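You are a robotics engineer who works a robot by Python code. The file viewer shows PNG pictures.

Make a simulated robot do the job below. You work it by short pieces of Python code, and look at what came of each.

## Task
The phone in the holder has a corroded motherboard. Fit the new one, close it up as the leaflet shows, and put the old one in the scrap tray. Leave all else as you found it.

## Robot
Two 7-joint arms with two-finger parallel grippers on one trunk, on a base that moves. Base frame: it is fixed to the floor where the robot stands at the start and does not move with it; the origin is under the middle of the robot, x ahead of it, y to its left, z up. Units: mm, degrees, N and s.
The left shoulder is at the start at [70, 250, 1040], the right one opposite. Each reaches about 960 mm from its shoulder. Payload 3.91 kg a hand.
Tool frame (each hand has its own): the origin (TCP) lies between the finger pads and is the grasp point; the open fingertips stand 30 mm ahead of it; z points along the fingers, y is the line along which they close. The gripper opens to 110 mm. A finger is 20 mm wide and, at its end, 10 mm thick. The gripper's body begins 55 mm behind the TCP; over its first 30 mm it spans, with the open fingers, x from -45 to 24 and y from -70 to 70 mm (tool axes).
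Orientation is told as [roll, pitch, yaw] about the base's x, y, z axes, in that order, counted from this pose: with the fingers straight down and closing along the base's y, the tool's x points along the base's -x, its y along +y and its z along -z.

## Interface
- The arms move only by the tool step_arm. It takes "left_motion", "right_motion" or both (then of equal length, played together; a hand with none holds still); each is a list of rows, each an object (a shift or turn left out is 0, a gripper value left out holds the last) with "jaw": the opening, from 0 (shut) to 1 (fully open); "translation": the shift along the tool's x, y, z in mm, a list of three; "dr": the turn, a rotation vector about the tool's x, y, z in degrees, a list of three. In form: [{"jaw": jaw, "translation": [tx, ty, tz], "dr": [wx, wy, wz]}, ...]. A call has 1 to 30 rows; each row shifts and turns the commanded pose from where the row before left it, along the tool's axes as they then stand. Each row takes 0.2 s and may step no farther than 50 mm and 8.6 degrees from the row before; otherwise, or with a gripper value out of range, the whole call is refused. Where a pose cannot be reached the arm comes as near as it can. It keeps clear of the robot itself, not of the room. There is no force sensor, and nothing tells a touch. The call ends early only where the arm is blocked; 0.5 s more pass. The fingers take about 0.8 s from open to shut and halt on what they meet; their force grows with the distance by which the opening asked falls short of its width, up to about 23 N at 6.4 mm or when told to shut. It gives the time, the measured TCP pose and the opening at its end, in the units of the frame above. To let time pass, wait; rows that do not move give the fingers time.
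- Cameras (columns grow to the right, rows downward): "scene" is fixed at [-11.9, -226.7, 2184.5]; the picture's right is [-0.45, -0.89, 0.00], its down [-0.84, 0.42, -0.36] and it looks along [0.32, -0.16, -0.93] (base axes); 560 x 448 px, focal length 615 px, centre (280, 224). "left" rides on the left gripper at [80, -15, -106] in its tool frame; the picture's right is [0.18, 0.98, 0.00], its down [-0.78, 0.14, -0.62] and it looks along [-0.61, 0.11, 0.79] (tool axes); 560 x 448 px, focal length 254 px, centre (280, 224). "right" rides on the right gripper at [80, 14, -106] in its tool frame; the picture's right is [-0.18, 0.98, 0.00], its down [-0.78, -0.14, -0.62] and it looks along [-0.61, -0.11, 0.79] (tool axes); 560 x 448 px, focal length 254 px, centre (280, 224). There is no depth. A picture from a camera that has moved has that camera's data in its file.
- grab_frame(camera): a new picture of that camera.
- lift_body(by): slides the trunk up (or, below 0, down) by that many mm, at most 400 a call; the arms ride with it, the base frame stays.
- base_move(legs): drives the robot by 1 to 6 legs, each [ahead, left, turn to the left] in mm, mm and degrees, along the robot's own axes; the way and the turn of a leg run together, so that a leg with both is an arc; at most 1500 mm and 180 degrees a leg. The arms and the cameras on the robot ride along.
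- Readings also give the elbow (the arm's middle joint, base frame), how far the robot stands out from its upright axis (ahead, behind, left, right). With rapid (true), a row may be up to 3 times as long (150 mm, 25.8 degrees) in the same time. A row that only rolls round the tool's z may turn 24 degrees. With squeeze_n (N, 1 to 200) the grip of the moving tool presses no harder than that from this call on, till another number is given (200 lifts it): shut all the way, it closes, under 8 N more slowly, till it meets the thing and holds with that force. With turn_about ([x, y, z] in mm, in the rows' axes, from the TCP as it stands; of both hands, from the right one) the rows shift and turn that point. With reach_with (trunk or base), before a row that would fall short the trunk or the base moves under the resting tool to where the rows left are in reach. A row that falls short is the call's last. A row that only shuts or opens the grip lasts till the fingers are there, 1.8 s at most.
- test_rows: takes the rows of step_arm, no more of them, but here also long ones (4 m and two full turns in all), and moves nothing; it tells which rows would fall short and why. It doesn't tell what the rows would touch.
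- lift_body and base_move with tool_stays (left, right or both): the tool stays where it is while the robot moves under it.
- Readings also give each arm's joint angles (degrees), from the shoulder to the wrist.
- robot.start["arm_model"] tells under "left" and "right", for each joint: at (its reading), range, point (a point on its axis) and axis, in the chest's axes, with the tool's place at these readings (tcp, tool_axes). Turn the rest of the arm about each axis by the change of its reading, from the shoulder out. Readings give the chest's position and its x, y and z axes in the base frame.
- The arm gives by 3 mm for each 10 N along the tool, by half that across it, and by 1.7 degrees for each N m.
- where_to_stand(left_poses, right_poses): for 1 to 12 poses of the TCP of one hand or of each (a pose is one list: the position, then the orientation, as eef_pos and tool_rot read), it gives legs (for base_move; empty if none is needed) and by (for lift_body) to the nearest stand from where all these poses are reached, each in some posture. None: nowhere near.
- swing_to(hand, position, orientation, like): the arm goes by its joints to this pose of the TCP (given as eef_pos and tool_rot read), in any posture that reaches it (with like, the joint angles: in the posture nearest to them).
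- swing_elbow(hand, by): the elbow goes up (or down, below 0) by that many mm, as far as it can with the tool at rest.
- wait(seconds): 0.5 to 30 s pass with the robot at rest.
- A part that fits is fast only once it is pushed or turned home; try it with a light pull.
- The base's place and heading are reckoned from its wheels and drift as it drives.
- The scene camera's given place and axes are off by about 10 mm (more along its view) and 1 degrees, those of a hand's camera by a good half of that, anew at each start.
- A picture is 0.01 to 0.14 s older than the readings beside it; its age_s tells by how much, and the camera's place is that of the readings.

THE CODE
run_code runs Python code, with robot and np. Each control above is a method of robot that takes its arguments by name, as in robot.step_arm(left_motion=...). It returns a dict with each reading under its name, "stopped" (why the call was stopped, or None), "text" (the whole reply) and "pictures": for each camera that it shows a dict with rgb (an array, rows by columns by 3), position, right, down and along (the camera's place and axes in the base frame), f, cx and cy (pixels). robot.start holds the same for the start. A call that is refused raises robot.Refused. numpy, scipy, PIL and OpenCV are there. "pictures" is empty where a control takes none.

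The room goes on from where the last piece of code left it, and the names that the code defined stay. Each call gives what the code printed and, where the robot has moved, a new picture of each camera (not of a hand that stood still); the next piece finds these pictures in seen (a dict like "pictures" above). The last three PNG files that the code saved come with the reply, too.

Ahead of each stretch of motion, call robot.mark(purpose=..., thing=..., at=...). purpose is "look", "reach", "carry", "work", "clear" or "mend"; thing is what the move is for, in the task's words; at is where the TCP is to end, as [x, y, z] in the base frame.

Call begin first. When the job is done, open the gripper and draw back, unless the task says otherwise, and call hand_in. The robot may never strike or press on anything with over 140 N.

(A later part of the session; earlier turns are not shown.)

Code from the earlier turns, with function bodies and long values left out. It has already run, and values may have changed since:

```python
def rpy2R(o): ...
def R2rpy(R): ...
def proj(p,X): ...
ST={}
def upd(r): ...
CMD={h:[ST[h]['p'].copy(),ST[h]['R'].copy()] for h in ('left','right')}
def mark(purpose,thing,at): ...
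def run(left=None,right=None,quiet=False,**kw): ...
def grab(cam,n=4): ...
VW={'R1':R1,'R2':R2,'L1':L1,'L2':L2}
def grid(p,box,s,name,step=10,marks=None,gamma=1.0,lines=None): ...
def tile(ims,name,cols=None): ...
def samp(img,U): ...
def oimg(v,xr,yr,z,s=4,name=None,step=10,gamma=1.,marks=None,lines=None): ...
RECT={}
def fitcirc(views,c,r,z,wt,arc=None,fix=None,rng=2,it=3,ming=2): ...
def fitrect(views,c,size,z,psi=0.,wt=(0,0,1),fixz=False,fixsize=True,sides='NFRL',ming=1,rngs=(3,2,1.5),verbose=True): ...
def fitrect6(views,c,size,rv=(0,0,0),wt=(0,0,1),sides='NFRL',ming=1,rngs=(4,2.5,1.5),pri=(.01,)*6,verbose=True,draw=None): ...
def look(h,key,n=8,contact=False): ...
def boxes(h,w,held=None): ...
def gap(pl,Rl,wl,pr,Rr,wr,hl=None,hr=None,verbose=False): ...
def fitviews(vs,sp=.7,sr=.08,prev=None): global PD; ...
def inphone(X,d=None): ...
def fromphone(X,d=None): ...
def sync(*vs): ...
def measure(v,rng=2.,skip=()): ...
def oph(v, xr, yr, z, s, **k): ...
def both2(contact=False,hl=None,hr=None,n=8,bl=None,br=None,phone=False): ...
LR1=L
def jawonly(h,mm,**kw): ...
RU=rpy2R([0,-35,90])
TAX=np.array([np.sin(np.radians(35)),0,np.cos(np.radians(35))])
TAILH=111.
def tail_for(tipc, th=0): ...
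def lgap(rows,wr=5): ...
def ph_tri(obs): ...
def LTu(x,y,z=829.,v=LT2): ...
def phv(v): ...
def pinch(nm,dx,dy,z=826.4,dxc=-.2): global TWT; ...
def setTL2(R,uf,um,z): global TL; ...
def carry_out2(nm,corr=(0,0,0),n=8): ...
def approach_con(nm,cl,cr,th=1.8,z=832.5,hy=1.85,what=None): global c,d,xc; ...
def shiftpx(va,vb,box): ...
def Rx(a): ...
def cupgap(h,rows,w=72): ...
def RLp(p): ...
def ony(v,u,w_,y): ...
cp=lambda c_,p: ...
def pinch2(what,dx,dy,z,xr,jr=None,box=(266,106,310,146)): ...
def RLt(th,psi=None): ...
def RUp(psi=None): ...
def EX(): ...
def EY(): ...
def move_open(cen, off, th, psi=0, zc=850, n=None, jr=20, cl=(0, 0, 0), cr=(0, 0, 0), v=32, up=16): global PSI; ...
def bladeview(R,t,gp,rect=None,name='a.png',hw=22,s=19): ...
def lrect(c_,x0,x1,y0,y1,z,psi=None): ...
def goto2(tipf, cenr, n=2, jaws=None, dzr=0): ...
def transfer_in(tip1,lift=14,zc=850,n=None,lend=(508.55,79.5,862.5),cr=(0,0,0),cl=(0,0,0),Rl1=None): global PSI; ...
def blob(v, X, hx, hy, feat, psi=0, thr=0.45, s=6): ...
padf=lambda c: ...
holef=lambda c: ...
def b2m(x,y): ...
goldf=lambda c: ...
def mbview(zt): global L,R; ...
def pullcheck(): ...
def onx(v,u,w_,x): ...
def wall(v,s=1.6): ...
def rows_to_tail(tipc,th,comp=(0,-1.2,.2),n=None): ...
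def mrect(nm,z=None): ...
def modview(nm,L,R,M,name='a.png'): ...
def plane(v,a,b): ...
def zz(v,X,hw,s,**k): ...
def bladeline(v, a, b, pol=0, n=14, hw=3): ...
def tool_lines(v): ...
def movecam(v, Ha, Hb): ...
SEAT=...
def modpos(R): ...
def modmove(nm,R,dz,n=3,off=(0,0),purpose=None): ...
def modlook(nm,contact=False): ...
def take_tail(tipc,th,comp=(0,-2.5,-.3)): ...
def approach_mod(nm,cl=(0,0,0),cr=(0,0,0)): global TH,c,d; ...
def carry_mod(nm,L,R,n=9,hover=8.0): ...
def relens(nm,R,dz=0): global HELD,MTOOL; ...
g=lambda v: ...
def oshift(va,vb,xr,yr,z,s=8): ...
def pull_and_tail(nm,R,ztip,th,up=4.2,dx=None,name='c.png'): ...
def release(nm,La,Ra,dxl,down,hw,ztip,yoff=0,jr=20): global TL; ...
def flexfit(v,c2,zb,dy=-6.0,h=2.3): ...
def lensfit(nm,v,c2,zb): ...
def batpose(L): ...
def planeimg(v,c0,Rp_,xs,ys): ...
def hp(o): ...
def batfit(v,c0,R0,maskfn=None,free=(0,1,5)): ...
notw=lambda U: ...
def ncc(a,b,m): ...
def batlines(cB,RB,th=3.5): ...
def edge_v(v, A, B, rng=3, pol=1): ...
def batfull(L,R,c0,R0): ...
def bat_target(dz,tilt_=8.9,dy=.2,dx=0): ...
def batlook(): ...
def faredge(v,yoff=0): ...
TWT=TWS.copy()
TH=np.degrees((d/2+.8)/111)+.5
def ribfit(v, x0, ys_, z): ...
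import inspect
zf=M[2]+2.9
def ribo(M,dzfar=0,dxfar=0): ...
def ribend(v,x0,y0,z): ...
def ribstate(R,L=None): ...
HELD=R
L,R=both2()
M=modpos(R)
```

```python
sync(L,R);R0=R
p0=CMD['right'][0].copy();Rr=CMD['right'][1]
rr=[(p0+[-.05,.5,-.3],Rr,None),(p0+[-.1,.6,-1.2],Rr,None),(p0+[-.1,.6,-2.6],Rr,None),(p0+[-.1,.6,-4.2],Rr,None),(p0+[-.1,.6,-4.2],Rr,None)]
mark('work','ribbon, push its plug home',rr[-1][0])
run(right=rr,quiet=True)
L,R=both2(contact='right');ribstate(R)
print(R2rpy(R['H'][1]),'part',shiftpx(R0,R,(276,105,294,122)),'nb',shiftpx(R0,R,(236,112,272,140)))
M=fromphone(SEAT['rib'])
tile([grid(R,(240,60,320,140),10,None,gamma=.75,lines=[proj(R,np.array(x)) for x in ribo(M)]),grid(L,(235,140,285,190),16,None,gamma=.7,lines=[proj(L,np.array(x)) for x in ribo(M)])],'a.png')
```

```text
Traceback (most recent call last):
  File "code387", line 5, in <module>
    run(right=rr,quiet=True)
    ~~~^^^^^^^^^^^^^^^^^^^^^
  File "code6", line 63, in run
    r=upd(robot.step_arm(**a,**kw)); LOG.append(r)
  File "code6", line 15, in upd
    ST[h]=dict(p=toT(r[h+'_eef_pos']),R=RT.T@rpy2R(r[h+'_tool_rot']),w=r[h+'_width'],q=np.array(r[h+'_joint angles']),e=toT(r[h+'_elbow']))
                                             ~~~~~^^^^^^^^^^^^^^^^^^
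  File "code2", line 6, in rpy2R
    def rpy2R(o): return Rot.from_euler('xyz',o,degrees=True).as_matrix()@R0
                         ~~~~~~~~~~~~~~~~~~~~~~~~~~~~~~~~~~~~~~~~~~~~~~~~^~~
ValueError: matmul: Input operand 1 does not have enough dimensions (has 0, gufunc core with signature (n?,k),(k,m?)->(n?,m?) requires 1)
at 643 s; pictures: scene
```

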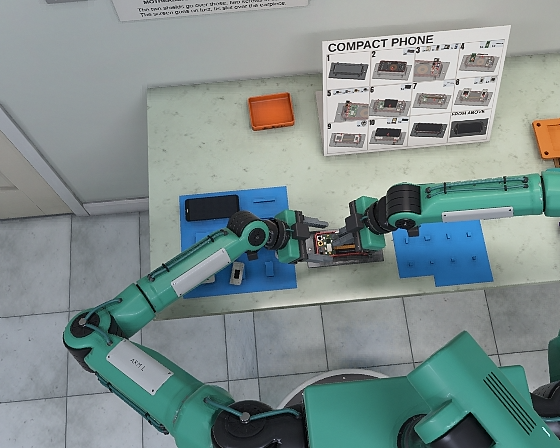

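```python
Rpre=R0;R0=np.diag([-1.,1.,-1.])
print(rpy2R([0,-35,90]).round(2),RU.round(2))
CMD['right']=[rr[-1][0].copy(),Rr.copy()]
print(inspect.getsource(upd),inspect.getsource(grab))
L,R=both2(contact='right');ribstate(R)
print(R2rpy(R['H'][1]),'part',shiftpx(Rpre,R,(276,105,294,122)),'nb',shiftpx(Rpre,R,(236,112,272,140)),ST['right']['p'])
M=fromphone(SEAT['rib'])
tile([grid(R,(240,60,320,140),10,None,gamma=.75,lines=[proj(R,np.array(x)) for x in ribo(M)]),grid(L,(235,140,285,190),16,None,gamma=.7,lines=[proj(L,np.array(x)) for x in ribo(M)])],'a.png')
```

```text
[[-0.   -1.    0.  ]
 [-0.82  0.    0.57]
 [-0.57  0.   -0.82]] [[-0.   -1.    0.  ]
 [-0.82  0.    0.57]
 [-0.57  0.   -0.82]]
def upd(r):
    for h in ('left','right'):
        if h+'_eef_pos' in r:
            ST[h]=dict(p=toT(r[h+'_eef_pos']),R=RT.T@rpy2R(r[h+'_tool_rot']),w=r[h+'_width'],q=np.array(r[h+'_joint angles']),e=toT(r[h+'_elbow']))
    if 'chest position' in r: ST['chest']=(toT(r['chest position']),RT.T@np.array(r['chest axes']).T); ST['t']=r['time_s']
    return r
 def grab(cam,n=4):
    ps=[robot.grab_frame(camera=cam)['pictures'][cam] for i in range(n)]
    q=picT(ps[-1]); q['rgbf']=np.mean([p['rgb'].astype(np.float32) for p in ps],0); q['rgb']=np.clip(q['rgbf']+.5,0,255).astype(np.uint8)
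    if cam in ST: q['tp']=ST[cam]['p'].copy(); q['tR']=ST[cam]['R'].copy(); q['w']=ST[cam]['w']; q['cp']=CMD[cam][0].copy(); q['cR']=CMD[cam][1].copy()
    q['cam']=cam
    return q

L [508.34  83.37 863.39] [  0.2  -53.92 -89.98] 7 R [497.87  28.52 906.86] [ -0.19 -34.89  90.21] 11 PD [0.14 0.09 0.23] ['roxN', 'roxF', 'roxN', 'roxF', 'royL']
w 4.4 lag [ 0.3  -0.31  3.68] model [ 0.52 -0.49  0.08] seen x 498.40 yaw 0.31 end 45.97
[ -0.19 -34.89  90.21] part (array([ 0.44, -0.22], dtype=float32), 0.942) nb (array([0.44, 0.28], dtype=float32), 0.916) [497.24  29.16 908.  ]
at 643 s; pictures: a.png
```

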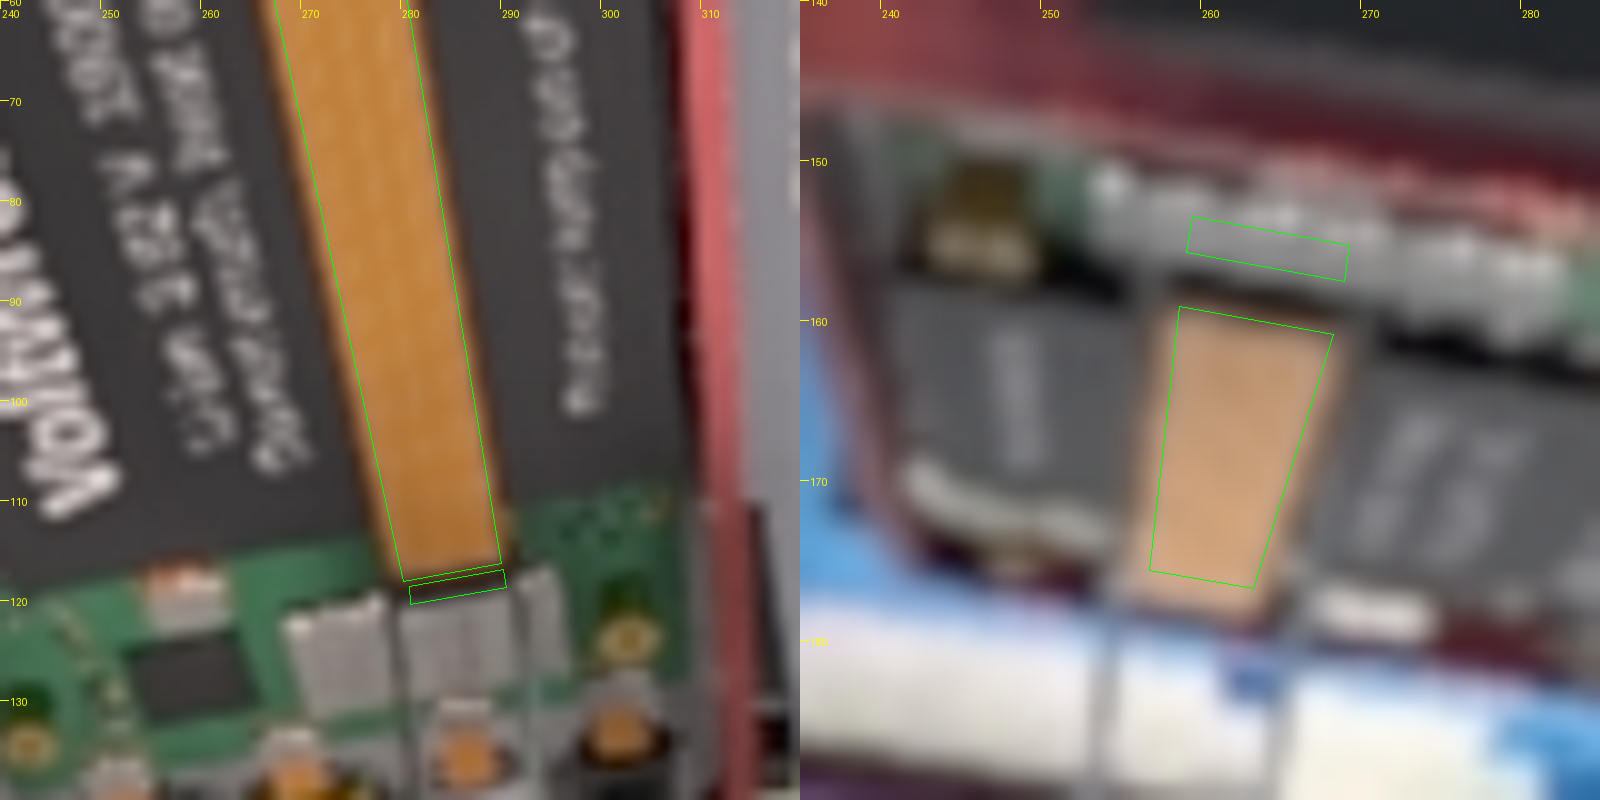

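```python
upd(robot.grab_frame(camera='right'));print(ST['right']['p'],ST['right']['w'],CMD['right'][0])
for nm in ('L183','L184','L185','L186','L187','L188'):
    if nm in VW: print(nm,VW[nm]['H'][0],R2rpy(VW[nm]['H'][1]))
print(type(LR1),LR1['cam'] if isinstance(LR1,dict) else None,LR1['position'] if isinstance(LR1,dict) else None)
```

```text
[497.24  29.16 908.  ] 4.4 [497.57  28.83 903.18]
L183 [499.29  65.61 982.48] [ -0.04 -53.89 -90.02]
L184 [496.56  65.55 969.05] [  3.66 -54.09 -93.01]
L185 [497.82  66.15 964.43] [  3.67 -54.11 -93.03]
L186 [498.01  67.1  963.38] [  3.58 -54.15 -92.92]
L187 [508.49  77.29 848.5 ] [  0.12 -53.82 -90.24]
L188 [508.41  77.82 848.69] [  0.11 -53.88 -90.23]
<class 'dict'> left [486.5   91.24 979.04]
at 643 s; pictures: none, as the robot has not moved
```

```python
def ribo2(M,dzfar=0,dxfar=0,hw=3.8):
    a=M+[0,0,2.9];b=M+[dxfar,-82,2.9+dzfar]
    return [[a+[-hw,0,0],a+[hw,0,0],b+[hw,0,0],b+[-hw,0,0],a+[-hw,0,0]]]
ims=[]
for v in (VW['L187'],VW['L188'],L):
    M_=SEAT['rib'];vv=phv(v);u=proj(vv,M_+[0,-30,3]);b=(int(u[0])-20,int(u[1])-22,int(u[0])+20,int(u[1])+18)
    ims.append(grid(v,b,14,None,gamma=.7,lines=[proj(vv,np.array(x)) for x in ribo2(M_)]))
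tile(ims,'a.png')
tile([oph(v,(484,512),(-46,-10),829.7,20,step=4,gamma=.7) for v in (VW['R184'],VW['R185'],VW['R186'])],'b.png')
print([ (nm,VW[nm]['position']) for nm in ('R184','R185','R186')])
```

```text
[('R184', array([490.16, -97.15, 949.51])), ('R185', array([490.51, -97.54, 944.65])), ('R186', array([490.56, -96.76, 943.24]))]
at 643 s; pictures: a.png
```

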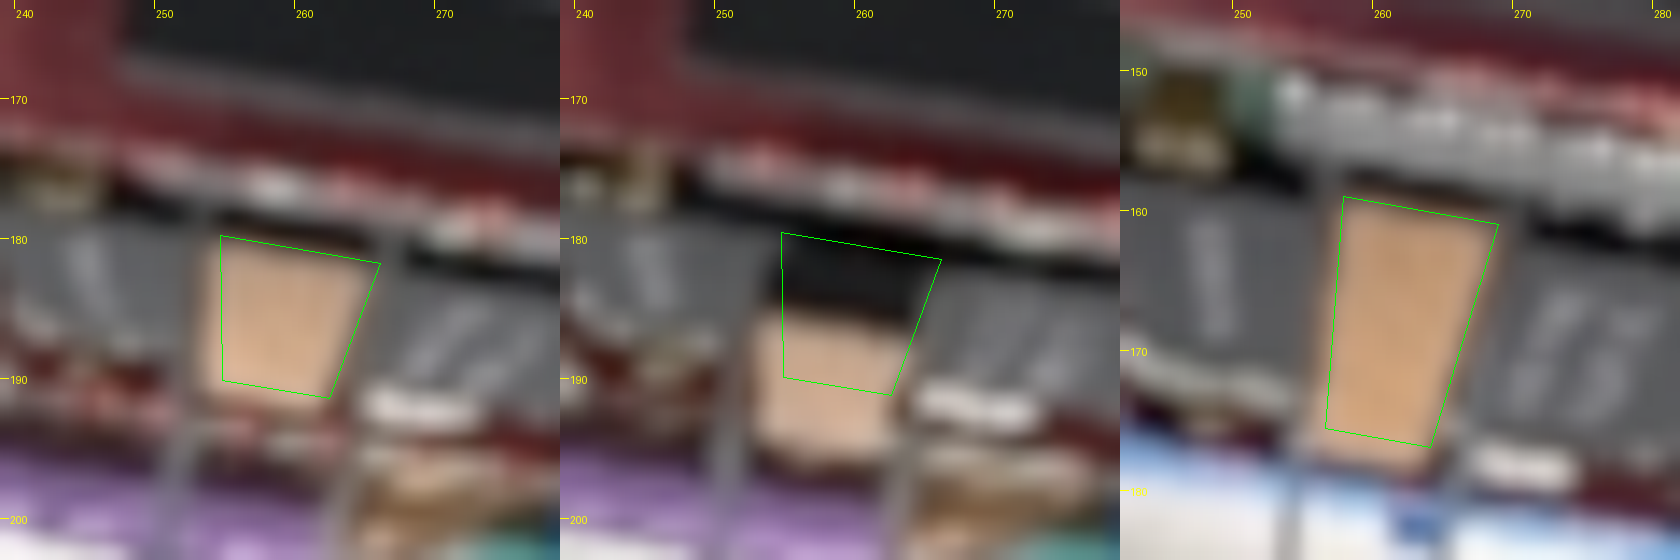

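```python
c_=[]
for k_,v in VW.items():
    try:
        u=proj(v,np.array([498.2,-37.5,828.]));dd=np.linalg.norm(v['position']-[498.2,-37.5,828])
        el=(v['position'][2]-828)/dd
        if 10<u[0]<550 and 8<u[1]<260 and el>.55 and dd<260: c_.append((k_,round(dd),round(el,2),u.round()))
    except Exception as e: pass
print([(a,b,c2) for a,b,c2,_ in c_])
```

```text
[('R3', 181, np.float64(0.98)), ('L6', 186, np.float64(0.89)), ('L7', 188, np.float64(0.89)), ('L8', 182, np.float64(0.88)), ('L9', 183, np.float64(0.89)), ('L10', 182, np.float64(0.88)), ('L11', 183, np.float64(0.89)), ('L12', 211, np.float64(0.76)), ('L13', 212, np.float64(0.76)), ('L14', 216, np.float64(0.77)), ('L15', 216, np.float64(0.77)), ('L16', 216, np.float64(0.77)), ('L17', 218, np.float64(0.78)), ('R18', 174, np.float64(0.94)), ('R34', 217, np.float64(0.91)), ('R69', 228, np.float64(0.87)), ('R71', 233, np.float64(0.85)), ('R75', 229, np.float64(0.82)), ('R76', 219, np.float64(0.81)), ('R77', 213, np.float64(0.8)), ('R78', 226, np.float64(0.8)), ('R82', 257, np.float64(0.77)), ('R83', 260, np.float64(0.78)), ('R87', 257, np.float64(0.77)), ('R91', 258, np.float64(0.77)), ('R92', 260, np.float64(0.77)), ('R95', 258, np.float64(0.77)), ('R96', 260, np.float64(0.78)), ('R99', 238, np.float64(0.83)), ('R100', 244, np.float64(0.84)), ('cB1', 236, np.float64(0.9)), ('R101', 234, np.float64(0.9)), ('R102', 216, np.float64(0.85)), ('R103', 212, np.float64(0.85)), ('R104', 209, np.float64(0.84)), ('R105', 212, np.float64(0.85)), ('R106', 217, np.float64(0.93)), ('R107', 217, np.float64(0.93)), ('R108', 212, np.float64(0.93)), ('R109', 219, np.float64(0.9)), ('R110', 223, np.float64(0.9)), ('R111', 216, np.float64(0.93)), ('R112', 213, np.float64(0.93)), ('R113', 212, np.float64(0.92)), ('R114', 220,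 np.float64(0.89)), ('R115', 224, np.float64(0.9)), ('R116', 214, np.float64(0.93)), ('R117', 213, np.float64(0.92)), ('R118', 219, np.float64(0.9)), ('R119', 223, np.float64(0.9)), ('R120', 215, np.float64(0.93)), ('R121', 214, np.float64(0.92)), ('R122', 214, np.float64(0.93)), ('R123', 221, np.float64(0.9)), ('R124', 224, np.float64(0.9)), ('R125', 216, np.float64(0.93)), ('R126', 214, np.float64(0.92)), ('R127', 224, np.float64(0.88)), ('R128', 228, np.float64(0.89)), ('R130', 216, np.float64(0.92)), ('R131', 213, np.float64(0.92)), ('R132', 211, np.float64(0.93)), ('R133', 215, np.float64(0.94)), ('R134', 216, np.float64(0.92)), ('R135', 216, np.float64(0.92)), ('R136', 213, np.float64(0.92)), ('R137', 211, np.float64(0.93)), ('R138', 215, np.float64(0.94)), ('R139', 216, np.float64(0.92)), ('R140', 214, np.float64(0.92)), ('R141', 214, np.float64(0.92)), ('R142', 211, np.float64(0.93)), ('R143', 215, np.float64(0.93)), ('R144', 218, np.float64(0.92)), ('R145', 215, np.float64(0.92)), ('R146', 214, np.float64(0.92)), ('R147', 212, np.float64(0.93)), ('R148', 214, np.float64(0.93)), ('R149', 214, np.float64(0.93)), ('R150', 218, np.float64(0.92)), ('R151', 215, np.float64(0.92)), ('R152', 211, np.float64(0.94)), ('R153', 217, np.float64(0.94)), ('R154', 232, np.float64(0.75)), ('L155', 221, np.float64(0.76)), ('L156', 215, np.float64(0.74)), ('L157', 219, np.float64(0.75)), ('L158', 215, np.float64(0.74)), ('L159', 219, np.float64(0.75)), ('L167', 186, np.float64(0.88)), ('LT1', 187, np.float64(0.88)), ('L168', 182, np.float64(0.88)), ('L169', 182, np.float64(0.88)), ('L170', 186, np.float64(0.88)), ('L171', 224, np.float64(0.81)), ('L175', 199, np.float64(0.76)), ('L176', 194, np.float64(0.75)), ('L177', 194, np.float64(0.74)), ('R320', 190, np.float64(0.76)), ('R321',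 189, np.float64(0.77)), ('R322', 189, np.float64(0.77)), ('R323', 190, np.float64(0.76)), ('R324', 190, np.float64(0.76)), ('R325', 190, np.float64(0.76)), ('R326', 190, np.float64(0.76)), ('R327', 189, np.float64(0.77)), ('R328', 190, np.float64(0.76)), ('R329', 190, np.float64(0.76))]
at 643 s; pictures: none, as the robot has not moved
```

```python
ims=[]
for nm in ('LT1','L177','R321','R326'):
    v=VW[nm];box=[np.array([[494.4,-35.5,828],[502,-35.5,828],[502,-39.5,828],[494.4,-39.5,828],[494.4,-35.5,828]])]
    ims.append(oph(v,(482,516),(-48,-14),828,14,step=4,gamma=.6,lines=box) if 'PD' in v else oimg(v,(482,516),(-48,-14),828,14,step=4,gamma=.6,lines=box))
tile(ims,'b2.png',cols=2)
```

```text
at 643 s; pictures: b2.png
```

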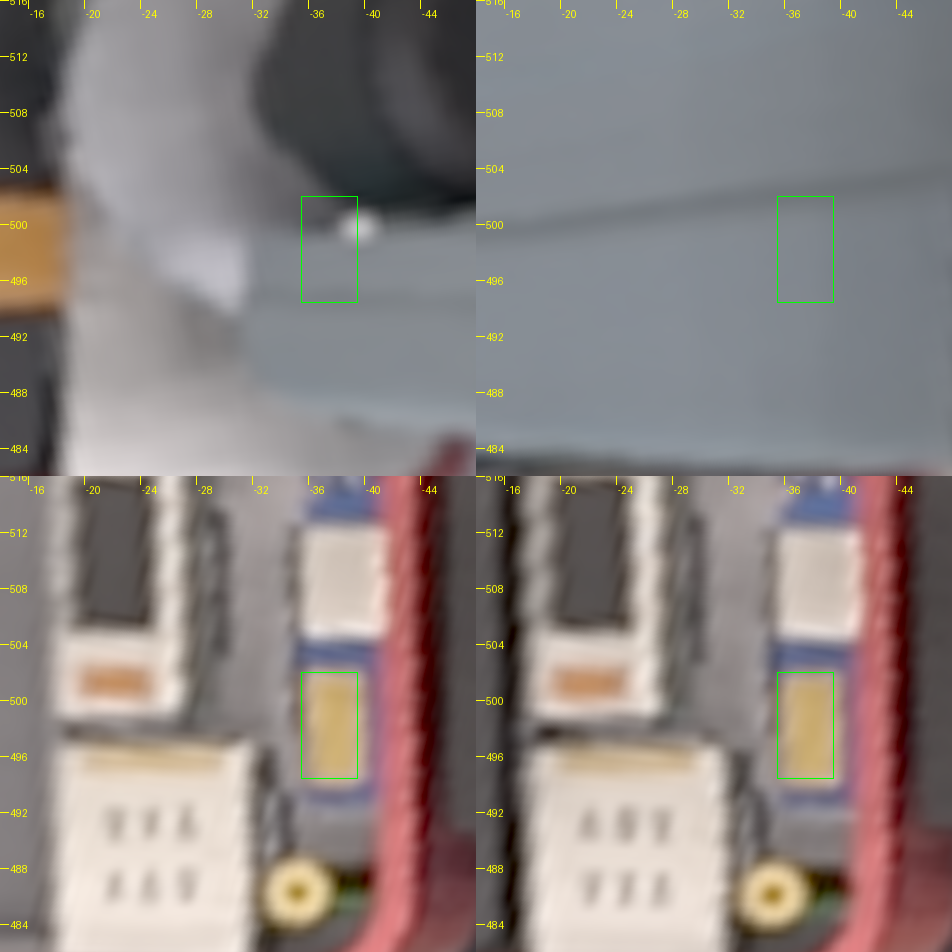

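```python
Rpre=R;Lpre=L
p0=CMD['right'][0].copy();Rr=CMD['right'][1];pv=p0+Rr@TWT
rr=[]
for f in (.4,.8,1,1):
    Q=Rx(1.1*f);rr.append((pv+Q@(p0-pv)+[0,.3*f,0],Q@Rr,None))
print(rr[-1][0]-p0,R2rpy(rr[-1][1]))
mark('work','ribbon, push both plugs home',rr[-1][0])
run(right=rr,quiet=True)
L,R=both2(contact='right');ribstate(R)
def ribL(vs,name='a.png',s=14):
    ims=[]
    for v in vs:
        M_=SEAT['rib'];vv=phv(v);u=proj(vv,M_+[0,-30,3]);b=(int(u[0])-20,int(u[1])-22,int(u[0])+20,int(u[1])+18)
        ims.append(grid(v,b,s,None,gamma=.7,lines=[proj(vv,np.array(x)) for x in ribo2(M_)]))
    tile(ims,name)
ribL([Lpre,L])
```

```text
[ 0.   -1.2  -0.38] [  0.  -36.1  90. ]
L [508.51  83.46 863.11] [  0.18 -53.93 -89.97] 6 R [497.72  26.83 905.69] [ -0.34 -36.46  90.25] 12 PD [0.08 0.08 0.21] ['roxN', 'roxN', 'roxF', 'royL']
w 4.4 lag [ 0.15 -0.8   2.89] model [ 0.59  0.   -0.59] seen x 498.42 yaw 0.25 end 46.56
at 644 s; pictures: scene, a.png
```

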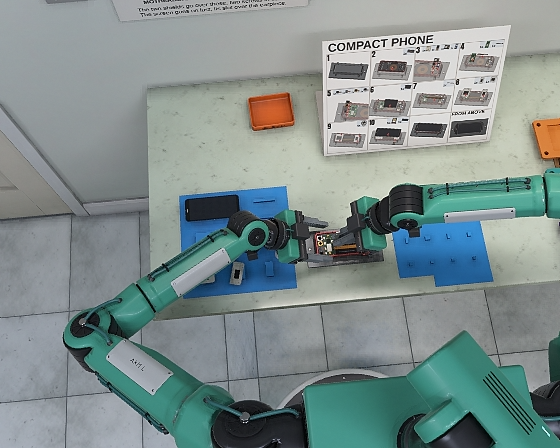

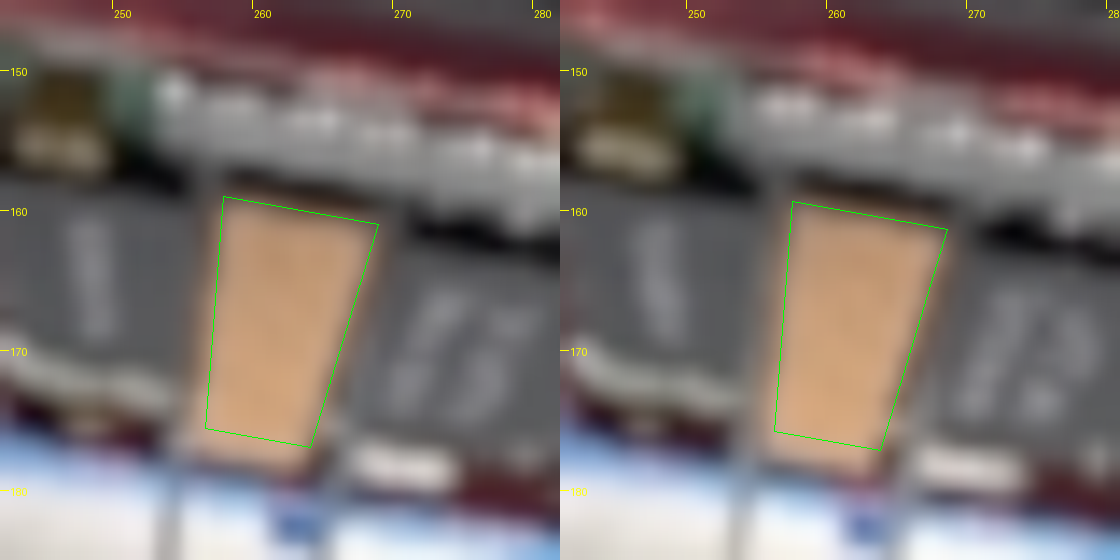

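```python
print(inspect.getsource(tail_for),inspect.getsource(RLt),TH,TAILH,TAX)
k_=[k for k in VW if k.startswith('L')][-6:];print([(k,VW[k]['H'][0].round(1),R2rpy(VW[k]['H'][1]).round(1)) for k in k_])
k_=[k for k in VW if k.startswith('R')][-6:];print([(k,VW[k]['H'][0].round(1),R2rpy(VW[k]['H'][1]).round(1)) for k in k_])
M=modpos(R);Mt=(M-R['H'][0])@R['H'][1];print(M,Mt,2*(Mt[1]+.1)+.4)
```

```text
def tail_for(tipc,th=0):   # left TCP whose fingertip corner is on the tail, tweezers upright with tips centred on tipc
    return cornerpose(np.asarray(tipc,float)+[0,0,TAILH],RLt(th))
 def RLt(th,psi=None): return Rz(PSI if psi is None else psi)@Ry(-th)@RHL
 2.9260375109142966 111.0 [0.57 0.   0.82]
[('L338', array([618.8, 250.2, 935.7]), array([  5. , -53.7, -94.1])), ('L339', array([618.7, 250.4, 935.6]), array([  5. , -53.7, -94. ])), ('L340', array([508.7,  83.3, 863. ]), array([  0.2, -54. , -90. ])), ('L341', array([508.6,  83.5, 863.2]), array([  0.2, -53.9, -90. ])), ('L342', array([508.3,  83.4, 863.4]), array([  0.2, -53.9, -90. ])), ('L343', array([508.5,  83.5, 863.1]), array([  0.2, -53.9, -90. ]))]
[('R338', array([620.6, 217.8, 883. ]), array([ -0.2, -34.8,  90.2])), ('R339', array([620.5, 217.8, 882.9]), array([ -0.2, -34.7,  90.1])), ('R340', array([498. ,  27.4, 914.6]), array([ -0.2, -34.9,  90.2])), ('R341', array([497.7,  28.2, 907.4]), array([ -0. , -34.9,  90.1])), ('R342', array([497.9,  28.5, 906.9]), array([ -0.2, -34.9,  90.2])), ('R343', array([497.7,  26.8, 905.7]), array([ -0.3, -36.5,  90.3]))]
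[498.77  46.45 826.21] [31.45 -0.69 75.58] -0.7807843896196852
at 644 s; pictures: none, as the robot has not moved
```

```python
Rpre=R
tipc=np.array([497.7,47.6,827.3]);ll=rows_to_tail(tipc,2.9,comp=(0,-3.2,-1.5))
p0=CMD['right'][0].copy();Rr=CMD['right'][1];pv=p0+Rr@TWT
rr=[]
for f in (.3,.6,.85,1):
    Q=Rx(-1.1*f);rr.append((pv+Q@(p0-pv)+[0,0,6.0*f],Q@Rr,None))
print([round(gap(a[0],a[1],a[2],rr[-1][0],RU,7)) for a in ll],ll[-1][0])
mark('work','light pull on the ribbon; left to the tweezers\' tail',rr[-1][0])
run(left=ll,right=rr,quiet=True)
La,Ra=both2(contact='right');print('arrive',La['H'][0]-CMD['left'][0],'right rose',Ra['H'][0]+Ra['H'][1]@TWT-R['H'][0]-R['H'][1]@TWT,'lag',Ra['H'][0]-CMD['right'][0],ST['right']['w'])
print('part',shiftpx(R,Ra,(276,105,294,122)),'neighbour',shiftpx(R,Ra,(246,112,272,135)),'gold',lensfit('gold',phv(Ra),(512.7,76),825.8)[0][:2])
tile([grid(v,(236,76,326,156),6.2,None,step=10,gamma=.7) for v in (R,Ra)]+[grid(La,(250,140,330,220),6.2,None,step=10,gamma=.55)],'c.png')
```

```text
[24, 17, 12, 19, 22, 17] [496.4   62.79 962.49]
L [497.09  62.89 963.  ] [  5.09 -53.96 -94.07] 7 R [497.59  29.85 908.59] [ -0.09 -35.05  90.09] 14 PD [0.1  0.05 0.12] ['roxN', 'roxF', 'royR', 'roxN', 'roxF']
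arrive [0.69 0.1  0.51] right rose [-0.39  1.1   2.4 ] lag [ 0.02  0.72 -0.6 ] 4.4
part (array([-0.44, -0.5 ], dtype=float32), 0.847) neighbour (array([-0.66, -0.45], dtype=float32), 0.971) gold [512.89  78.75]
at 645 s; pictures: scene, right, left, c.png
```

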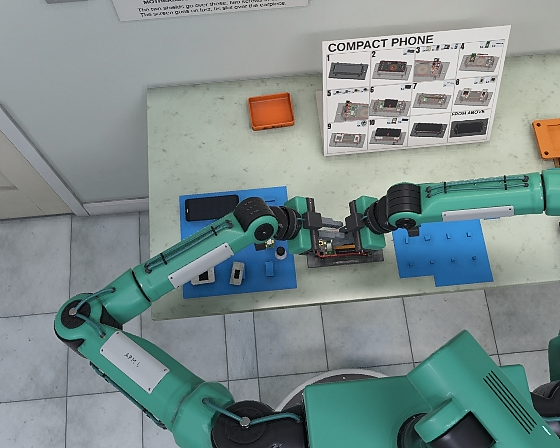

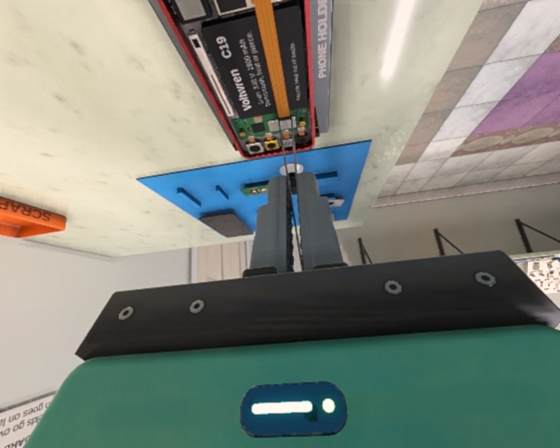

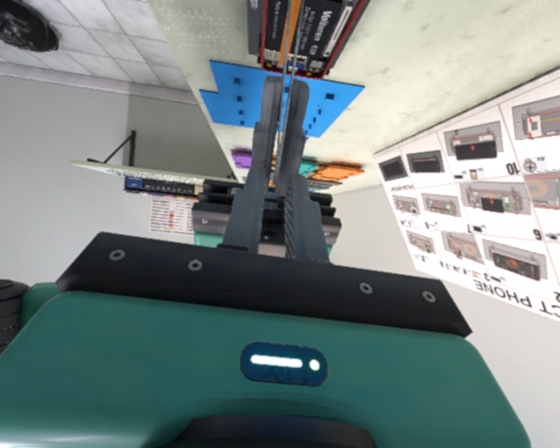

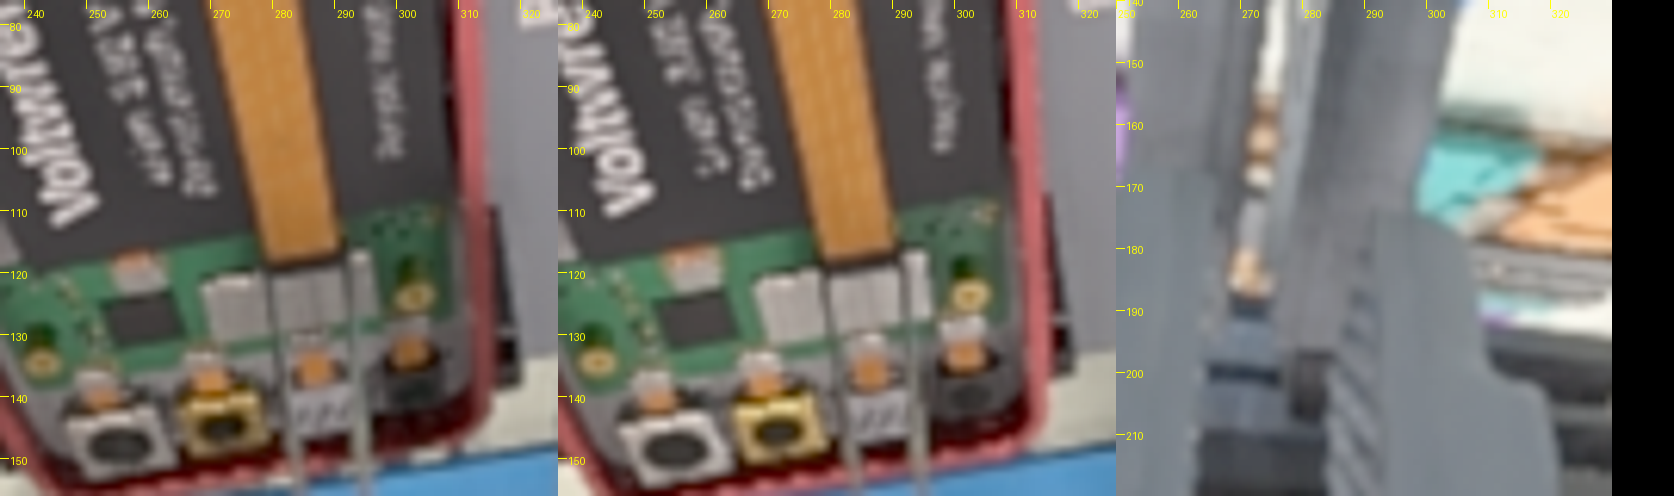

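```python
ims=[grid(v,(255,150,305,215),11,None,step=5,gamma=.6) for v in (La,VW['L339'])]
tile(ims,'a.png')
for v in (La,):
    for vv in (165,172,180,186): print(vv,v['rgbf'][vv,266:292].mean(-1).round().astype(int))
```

```text
165 [ 54  58  56  52  45  44  57  62  68  83 103 112 114 102  71  55  53  52  52  55  59  60  63  66  69  74]
172 [59 53 50 45 59 86 89 84 86 94 99 99 89 68 61 61 60 60 66 70 71 72 74 76 78 81]
180 [ 79  74  62  87 134 142 120  89  75  78  78  75  76  76  72  71  73  76  75  70  67  68  66  59  57  65]
186 [ 86  77  83 110 106 109 110 122 115  87  71  77  79  77  77  80  82  81  80  77  75  69  63  66  70  71]
at 645 s; pictures: a.png
```

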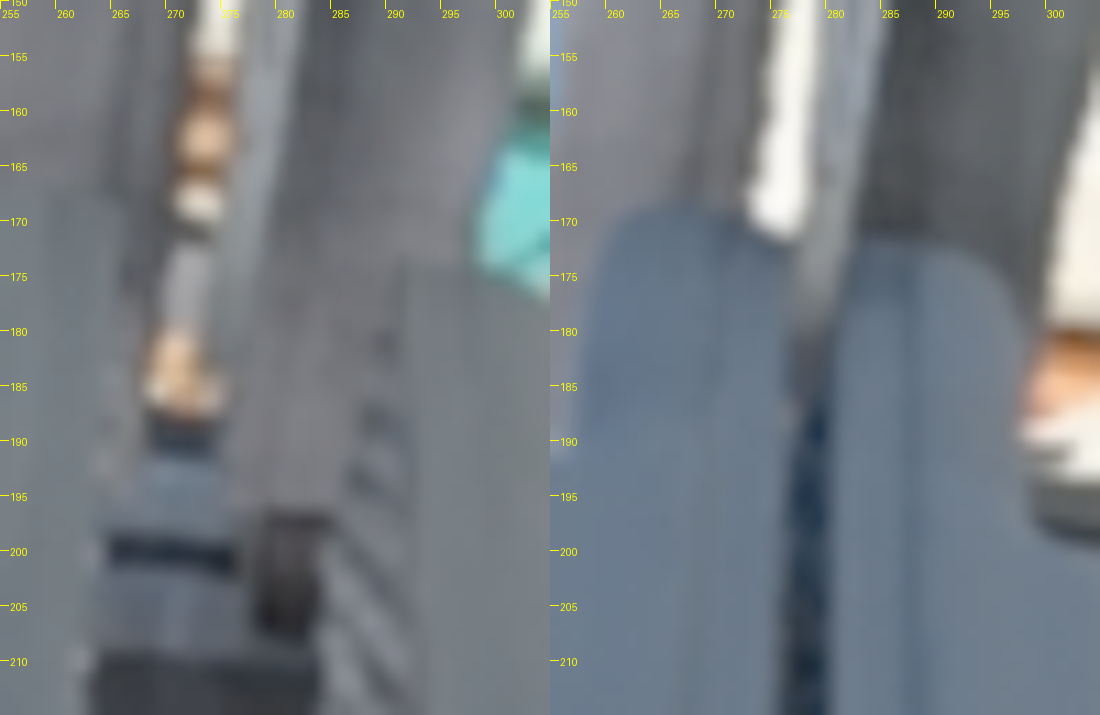

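```python
MTOOL=(np.array([498.3,46.4,826.8])+[0,0,2.2]-Ra['H'][0])@Ra['H'][1]
L,R=release('ribbon',La,Ra,-1.7,2.4,3.9,.3,yoff=1.7,jr=20)
print('gold',lensfit('gold',phv(R),(512.7,76),825.8)[0][:2],ribfit(phv(R),498.5,np.arange(-12,42,2.),829.7),ribend(phv(R),498.2,46.4,829.7))
```

```text
tail w 1.1
L [495.48  64.15 963.22] [  4.88 -54.08 -94.05] 7 R [497.42  28.58 906.61] [ -0.11 -35.1   90.2 ] 13 PD [0.01 0.1  0.19] ['roxN', 'roxF', 'royR', 'roxN', 'roxF', 'royL']
[99.92 -0.34 93.92] [502.02  46.9  827.34]
right jaw 20 w 19.5 dt 0.6
L [495.15  64.21 962.97] [  4.87 -54.05 -93.99] 8 R [497.53  28.9  907.11] [ -0.06 -35.03  90.25] 13 PD [0.04 0.07 0.21] ['roxN', 'roxF', 'royR', 'roxN', 'roxF', 'royL']
[501.69  46.95 827.09]
gold [512.65  73.97] (array([  0.01, 498.04]), np.float64(7.569455146789551), np.float64(-12.0)) 45.99409727901217
at 647 s; pictures: scene, right, left, b.png
```

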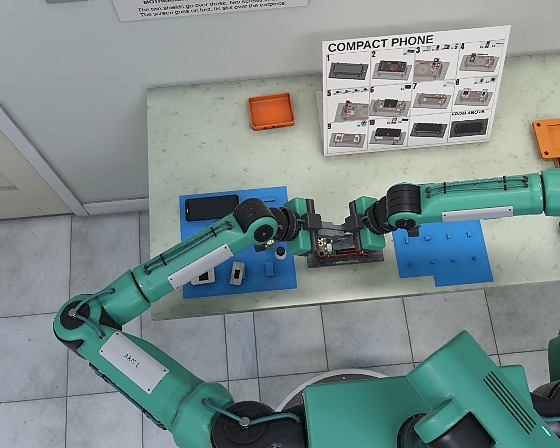

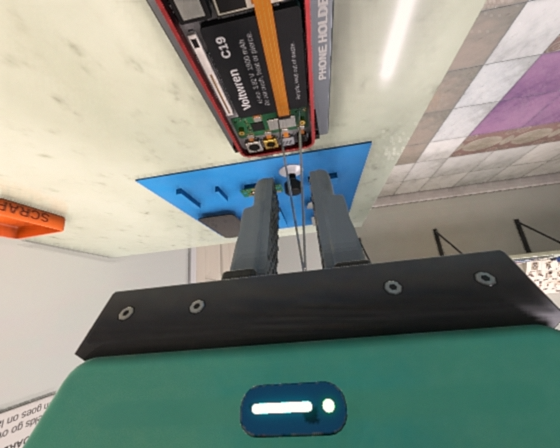

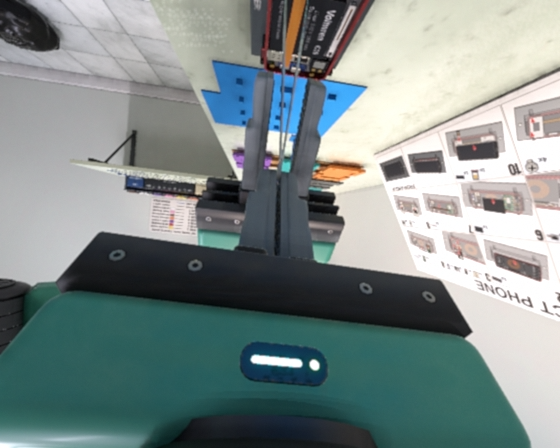

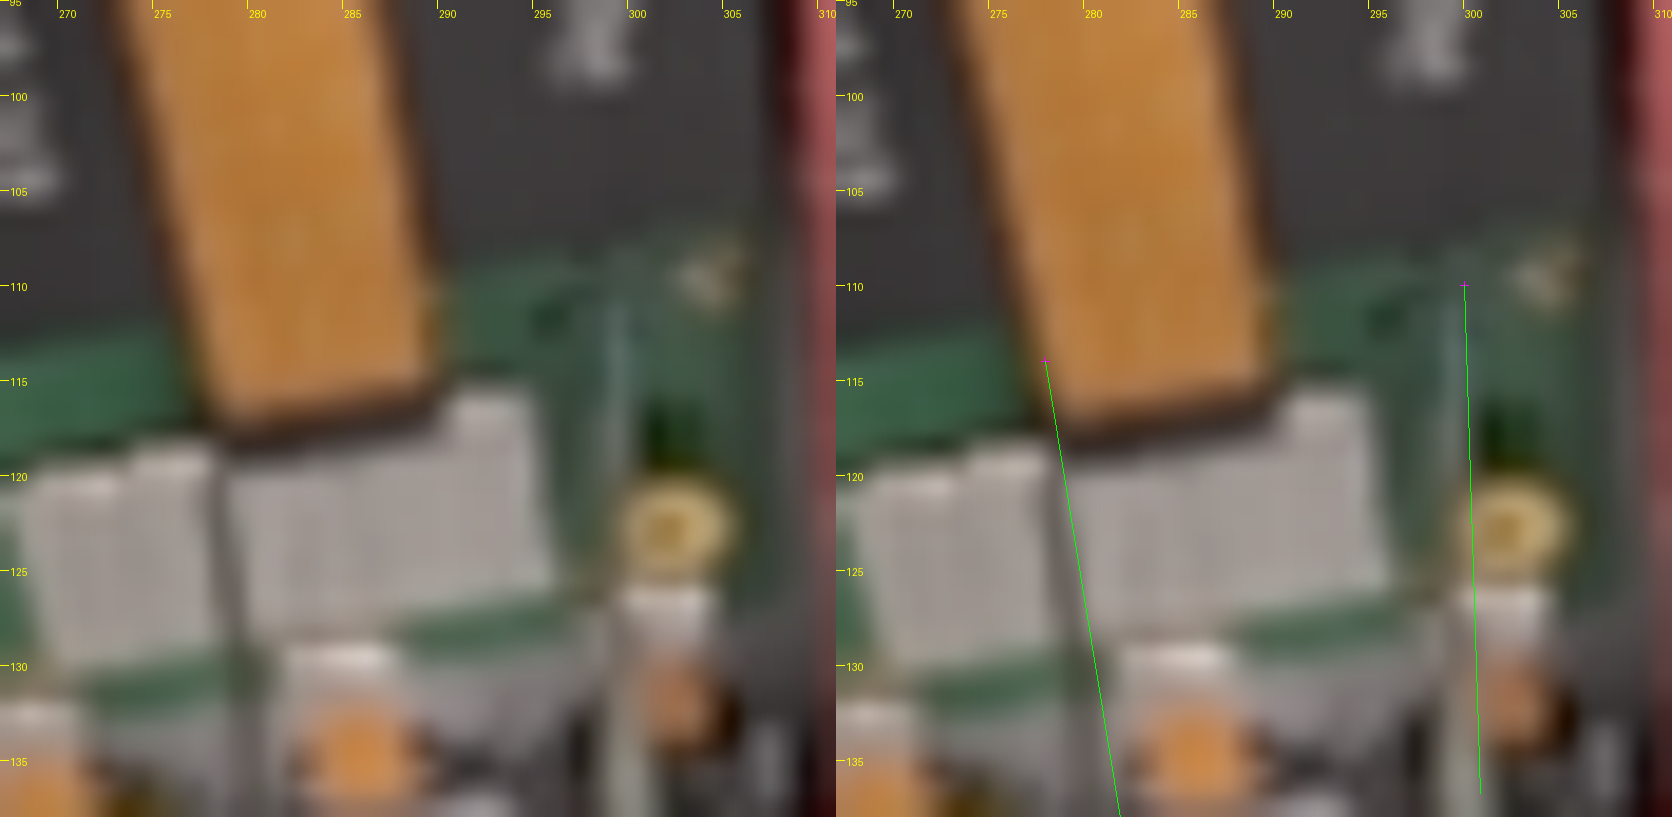

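```python
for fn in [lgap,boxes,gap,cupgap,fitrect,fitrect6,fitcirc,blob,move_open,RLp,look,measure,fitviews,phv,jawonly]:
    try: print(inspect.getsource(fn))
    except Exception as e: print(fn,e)
for k_,v in RECT.items(): print(k_,v)
```

```text
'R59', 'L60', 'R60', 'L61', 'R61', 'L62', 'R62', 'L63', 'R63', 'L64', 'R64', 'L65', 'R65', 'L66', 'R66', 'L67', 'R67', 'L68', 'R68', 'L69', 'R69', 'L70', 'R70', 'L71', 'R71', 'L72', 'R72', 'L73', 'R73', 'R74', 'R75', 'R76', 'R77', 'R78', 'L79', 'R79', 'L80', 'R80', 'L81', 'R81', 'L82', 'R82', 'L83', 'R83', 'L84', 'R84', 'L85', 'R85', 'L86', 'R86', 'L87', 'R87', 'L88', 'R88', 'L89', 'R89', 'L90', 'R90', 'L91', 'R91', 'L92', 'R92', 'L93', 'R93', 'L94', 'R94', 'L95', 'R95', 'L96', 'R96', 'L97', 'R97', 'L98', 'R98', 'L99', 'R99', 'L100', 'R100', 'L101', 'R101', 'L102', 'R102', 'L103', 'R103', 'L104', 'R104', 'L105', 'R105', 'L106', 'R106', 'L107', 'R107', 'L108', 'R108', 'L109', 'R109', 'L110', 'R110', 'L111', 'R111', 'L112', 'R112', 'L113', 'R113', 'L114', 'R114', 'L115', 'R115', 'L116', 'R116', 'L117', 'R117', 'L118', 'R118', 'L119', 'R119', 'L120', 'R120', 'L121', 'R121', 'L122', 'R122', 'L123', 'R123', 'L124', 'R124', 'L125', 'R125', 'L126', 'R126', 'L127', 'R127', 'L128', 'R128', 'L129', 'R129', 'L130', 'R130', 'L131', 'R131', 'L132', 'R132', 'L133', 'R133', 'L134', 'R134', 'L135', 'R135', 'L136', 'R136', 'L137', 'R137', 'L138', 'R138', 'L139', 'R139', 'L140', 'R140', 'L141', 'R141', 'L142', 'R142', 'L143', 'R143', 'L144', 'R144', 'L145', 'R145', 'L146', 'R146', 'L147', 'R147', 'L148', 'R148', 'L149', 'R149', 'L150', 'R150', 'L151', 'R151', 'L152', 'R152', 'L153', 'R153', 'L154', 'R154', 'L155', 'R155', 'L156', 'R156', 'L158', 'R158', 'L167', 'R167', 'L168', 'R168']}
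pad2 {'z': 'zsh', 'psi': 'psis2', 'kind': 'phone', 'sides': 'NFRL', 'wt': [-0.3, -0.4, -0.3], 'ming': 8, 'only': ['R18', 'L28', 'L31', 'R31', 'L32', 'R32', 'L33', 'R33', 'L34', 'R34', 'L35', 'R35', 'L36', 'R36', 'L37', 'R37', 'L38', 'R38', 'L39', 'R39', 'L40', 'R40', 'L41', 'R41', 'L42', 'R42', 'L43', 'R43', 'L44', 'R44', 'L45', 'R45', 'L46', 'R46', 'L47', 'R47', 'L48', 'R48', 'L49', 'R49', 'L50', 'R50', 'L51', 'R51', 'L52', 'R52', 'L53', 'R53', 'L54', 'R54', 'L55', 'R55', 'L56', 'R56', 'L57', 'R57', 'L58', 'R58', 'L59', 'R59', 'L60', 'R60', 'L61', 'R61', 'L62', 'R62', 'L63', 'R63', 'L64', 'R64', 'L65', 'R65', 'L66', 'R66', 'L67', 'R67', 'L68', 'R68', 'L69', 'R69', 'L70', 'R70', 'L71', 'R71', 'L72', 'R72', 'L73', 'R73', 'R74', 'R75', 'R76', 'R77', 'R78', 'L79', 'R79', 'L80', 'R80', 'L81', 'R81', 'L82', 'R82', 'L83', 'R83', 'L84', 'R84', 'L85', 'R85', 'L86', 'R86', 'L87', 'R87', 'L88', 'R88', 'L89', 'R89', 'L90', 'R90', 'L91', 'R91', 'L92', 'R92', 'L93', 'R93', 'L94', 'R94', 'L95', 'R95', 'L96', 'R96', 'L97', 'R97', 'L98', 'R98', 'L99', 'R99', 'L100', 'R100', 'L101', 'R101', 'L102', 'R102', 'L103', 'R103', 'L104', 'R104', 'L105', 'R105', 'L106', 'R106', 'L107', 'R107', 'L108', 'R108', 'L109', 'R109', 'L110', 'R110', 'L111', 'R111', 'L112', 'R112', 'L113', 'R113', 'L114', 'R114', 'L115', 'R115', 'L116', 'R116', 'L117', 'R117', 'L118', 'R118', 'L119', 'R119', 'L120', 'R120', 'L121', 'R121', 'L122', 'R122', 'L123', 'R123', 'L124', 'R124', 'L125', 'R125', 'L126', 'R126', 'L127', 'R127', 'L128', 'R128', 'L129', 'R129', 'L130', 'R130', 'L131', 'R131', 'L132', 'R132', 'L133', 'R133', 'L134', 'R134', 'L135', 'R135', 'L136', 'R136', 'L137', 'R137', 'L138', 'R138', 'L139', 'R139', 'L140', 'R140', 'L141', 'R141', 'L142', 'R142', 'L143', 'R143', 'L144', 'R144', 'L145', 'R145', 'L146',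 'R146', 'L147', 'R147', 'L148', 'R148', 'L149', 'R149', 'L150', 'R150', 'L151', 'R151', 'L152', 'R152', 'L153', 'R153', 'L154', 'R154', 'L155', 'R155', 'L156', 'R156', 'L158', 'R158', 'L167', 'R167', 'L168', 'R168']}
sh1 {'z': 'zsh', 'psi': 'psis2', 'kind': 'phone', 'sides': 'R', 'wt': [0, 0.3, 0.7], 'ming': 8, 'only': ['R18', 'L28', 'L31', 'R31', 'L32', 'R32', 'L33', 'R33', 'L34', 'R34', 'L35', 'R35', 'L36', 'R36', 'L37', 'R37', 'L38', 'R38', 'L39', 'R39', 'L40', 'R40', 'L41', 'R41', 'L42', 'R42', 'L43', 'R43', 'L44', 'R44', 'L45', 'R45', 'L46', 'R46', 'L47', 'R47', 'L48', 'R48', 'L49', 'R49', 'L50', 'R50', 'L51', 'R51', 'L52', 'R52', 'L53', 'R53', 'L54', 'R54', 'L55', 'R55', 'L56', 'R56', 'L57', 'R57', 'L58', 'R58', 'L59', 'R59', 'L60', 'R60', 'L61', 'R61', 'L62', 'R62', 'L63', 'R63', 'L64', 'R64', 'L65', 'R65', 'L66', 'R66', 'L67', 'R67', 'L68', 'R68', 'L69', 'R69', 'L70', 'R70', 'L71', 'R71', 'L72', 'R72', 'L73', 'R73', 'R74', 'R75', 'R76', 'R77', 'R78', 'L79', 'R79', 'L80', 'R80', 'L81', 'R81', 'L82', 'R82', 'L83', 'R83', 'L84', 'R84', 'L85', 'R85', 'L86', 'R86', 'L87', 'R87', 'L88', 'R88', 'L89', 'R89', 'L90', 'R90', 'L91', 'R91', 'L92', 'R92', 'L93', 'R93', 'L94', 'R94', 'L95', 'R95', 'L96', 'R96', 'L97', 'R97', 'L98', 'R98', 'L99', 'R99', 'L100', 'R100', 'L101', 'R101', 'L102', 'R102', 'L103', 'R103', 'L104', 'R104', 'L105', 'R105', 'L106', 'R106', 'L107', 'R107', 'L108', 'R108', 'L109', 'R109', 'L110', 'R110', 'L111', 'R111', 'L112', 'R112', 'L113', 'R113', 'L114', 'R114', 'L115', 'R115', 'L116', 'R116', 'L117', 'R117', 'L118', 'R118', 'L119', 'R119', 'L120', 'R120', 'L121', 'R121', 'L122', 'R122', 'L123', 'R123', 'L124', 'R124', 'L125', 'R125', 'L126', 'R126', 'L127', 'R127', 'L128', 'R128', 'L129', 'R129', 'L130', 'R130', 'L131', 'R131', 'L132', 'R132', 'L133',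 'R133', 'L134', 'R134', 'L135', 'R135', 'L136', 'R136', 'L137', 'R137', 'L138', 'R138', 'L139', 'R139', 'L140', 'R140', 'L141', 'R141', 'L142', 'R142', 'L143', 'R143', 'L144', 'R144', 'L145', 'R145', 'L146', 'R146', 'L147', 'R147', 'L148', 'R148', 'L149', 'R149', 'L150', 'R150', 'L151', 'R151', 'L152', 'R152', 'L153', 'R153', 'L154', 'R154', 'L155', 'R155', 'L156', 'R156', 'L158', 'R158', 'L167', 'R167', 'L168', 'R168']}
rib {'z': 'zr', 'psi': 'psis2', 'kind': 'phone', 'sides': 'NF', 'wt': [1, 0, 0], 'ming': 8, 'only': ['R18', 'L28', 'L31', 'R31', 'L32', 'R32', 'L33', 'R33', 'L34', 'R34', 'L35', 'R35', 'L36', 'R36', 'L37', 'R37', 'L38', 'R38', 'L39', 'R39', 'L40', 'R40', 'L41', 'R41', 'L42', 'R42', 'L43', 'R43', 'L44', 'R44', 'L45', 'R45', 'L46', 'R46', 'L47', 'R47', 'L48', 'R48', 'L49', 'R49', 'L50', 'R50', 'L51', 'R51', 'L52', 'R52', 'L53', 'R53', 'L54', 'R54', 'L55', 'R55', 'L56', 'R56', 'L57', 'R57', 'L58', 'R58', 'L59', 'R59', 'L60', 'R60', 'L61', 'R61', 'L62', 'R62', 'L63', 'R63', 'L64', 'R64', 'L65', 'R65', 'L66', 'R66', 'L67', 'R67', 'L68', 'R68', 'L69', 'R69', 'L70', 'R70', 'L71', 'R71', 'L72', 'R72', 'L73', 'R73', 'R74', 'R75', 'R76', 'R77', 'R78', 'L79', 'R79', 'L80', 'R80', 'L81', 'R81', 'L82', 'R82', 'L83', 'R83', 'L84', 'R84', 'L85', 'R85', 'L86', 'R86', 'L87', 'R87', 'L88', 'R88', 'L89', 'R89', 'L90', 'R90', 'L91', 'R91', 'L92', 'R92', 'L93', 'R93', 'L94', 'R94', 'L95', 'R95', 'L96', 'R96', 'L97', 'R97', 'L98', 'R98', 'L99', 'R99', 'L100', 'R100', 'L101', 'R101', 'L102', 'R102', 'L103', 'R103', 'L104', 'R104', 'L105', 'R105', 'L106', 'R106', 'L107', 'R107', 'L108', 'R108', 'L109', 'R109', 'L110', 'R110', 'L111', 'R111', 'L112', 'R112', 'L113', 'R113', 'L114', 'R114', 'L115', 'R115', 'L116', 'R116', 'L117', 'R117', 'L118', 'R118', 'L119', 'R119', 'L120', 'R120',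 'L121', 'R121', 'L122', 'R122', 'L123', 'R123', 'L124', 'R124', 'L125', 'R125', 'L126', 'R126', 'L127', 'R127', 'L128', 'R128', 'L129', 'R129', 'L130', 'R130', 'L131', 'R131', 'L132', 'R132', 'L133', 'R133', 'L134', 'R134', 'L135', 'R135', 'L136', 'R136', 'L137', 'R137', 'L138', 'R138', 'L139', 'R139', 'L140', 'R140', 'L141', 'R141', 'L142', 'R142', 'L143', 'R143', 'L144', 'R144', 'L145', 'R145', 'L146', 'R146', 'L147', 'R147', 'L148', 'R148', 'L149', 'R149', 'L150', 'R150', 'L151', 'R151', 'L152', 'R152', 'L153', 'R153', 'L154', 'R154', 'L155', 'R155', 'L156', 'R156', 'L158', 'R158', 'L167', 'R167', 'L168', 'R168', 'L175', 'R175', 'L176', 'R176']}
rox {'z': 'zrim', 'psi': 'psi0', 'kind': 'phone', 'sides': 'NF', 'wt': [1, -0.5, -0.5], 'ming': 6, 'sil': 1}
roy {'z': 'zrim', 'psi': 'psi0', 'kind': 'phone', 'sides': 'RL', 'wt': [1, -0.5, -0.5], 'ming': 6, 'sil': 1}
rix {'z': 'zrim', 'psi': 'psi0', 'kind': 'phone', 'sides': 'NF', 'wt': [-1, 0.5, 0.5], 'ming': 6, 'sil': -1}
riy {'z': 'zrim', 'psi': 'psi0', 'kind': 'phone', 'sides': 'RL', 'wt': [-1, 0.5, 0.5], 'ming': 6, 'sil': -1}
at 647 s; pictures: none, as the robot has not moved
```

```python
tile([oph(v,(480,516),(36,72),829.9,14,step=4,gamma=.8,marks=[(487.18,55.62)]) for v in (VW['R185'],R)]+[oph(L,(484,520),(-50,-14),829.,14,step=4,gamma=.7)],'a.png')
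print(L['position'],R['position'])
```

```text
[483.65 202.38 963.23] [490.41 -94.47 947.74]
at 647 s; pictures: a.png
```

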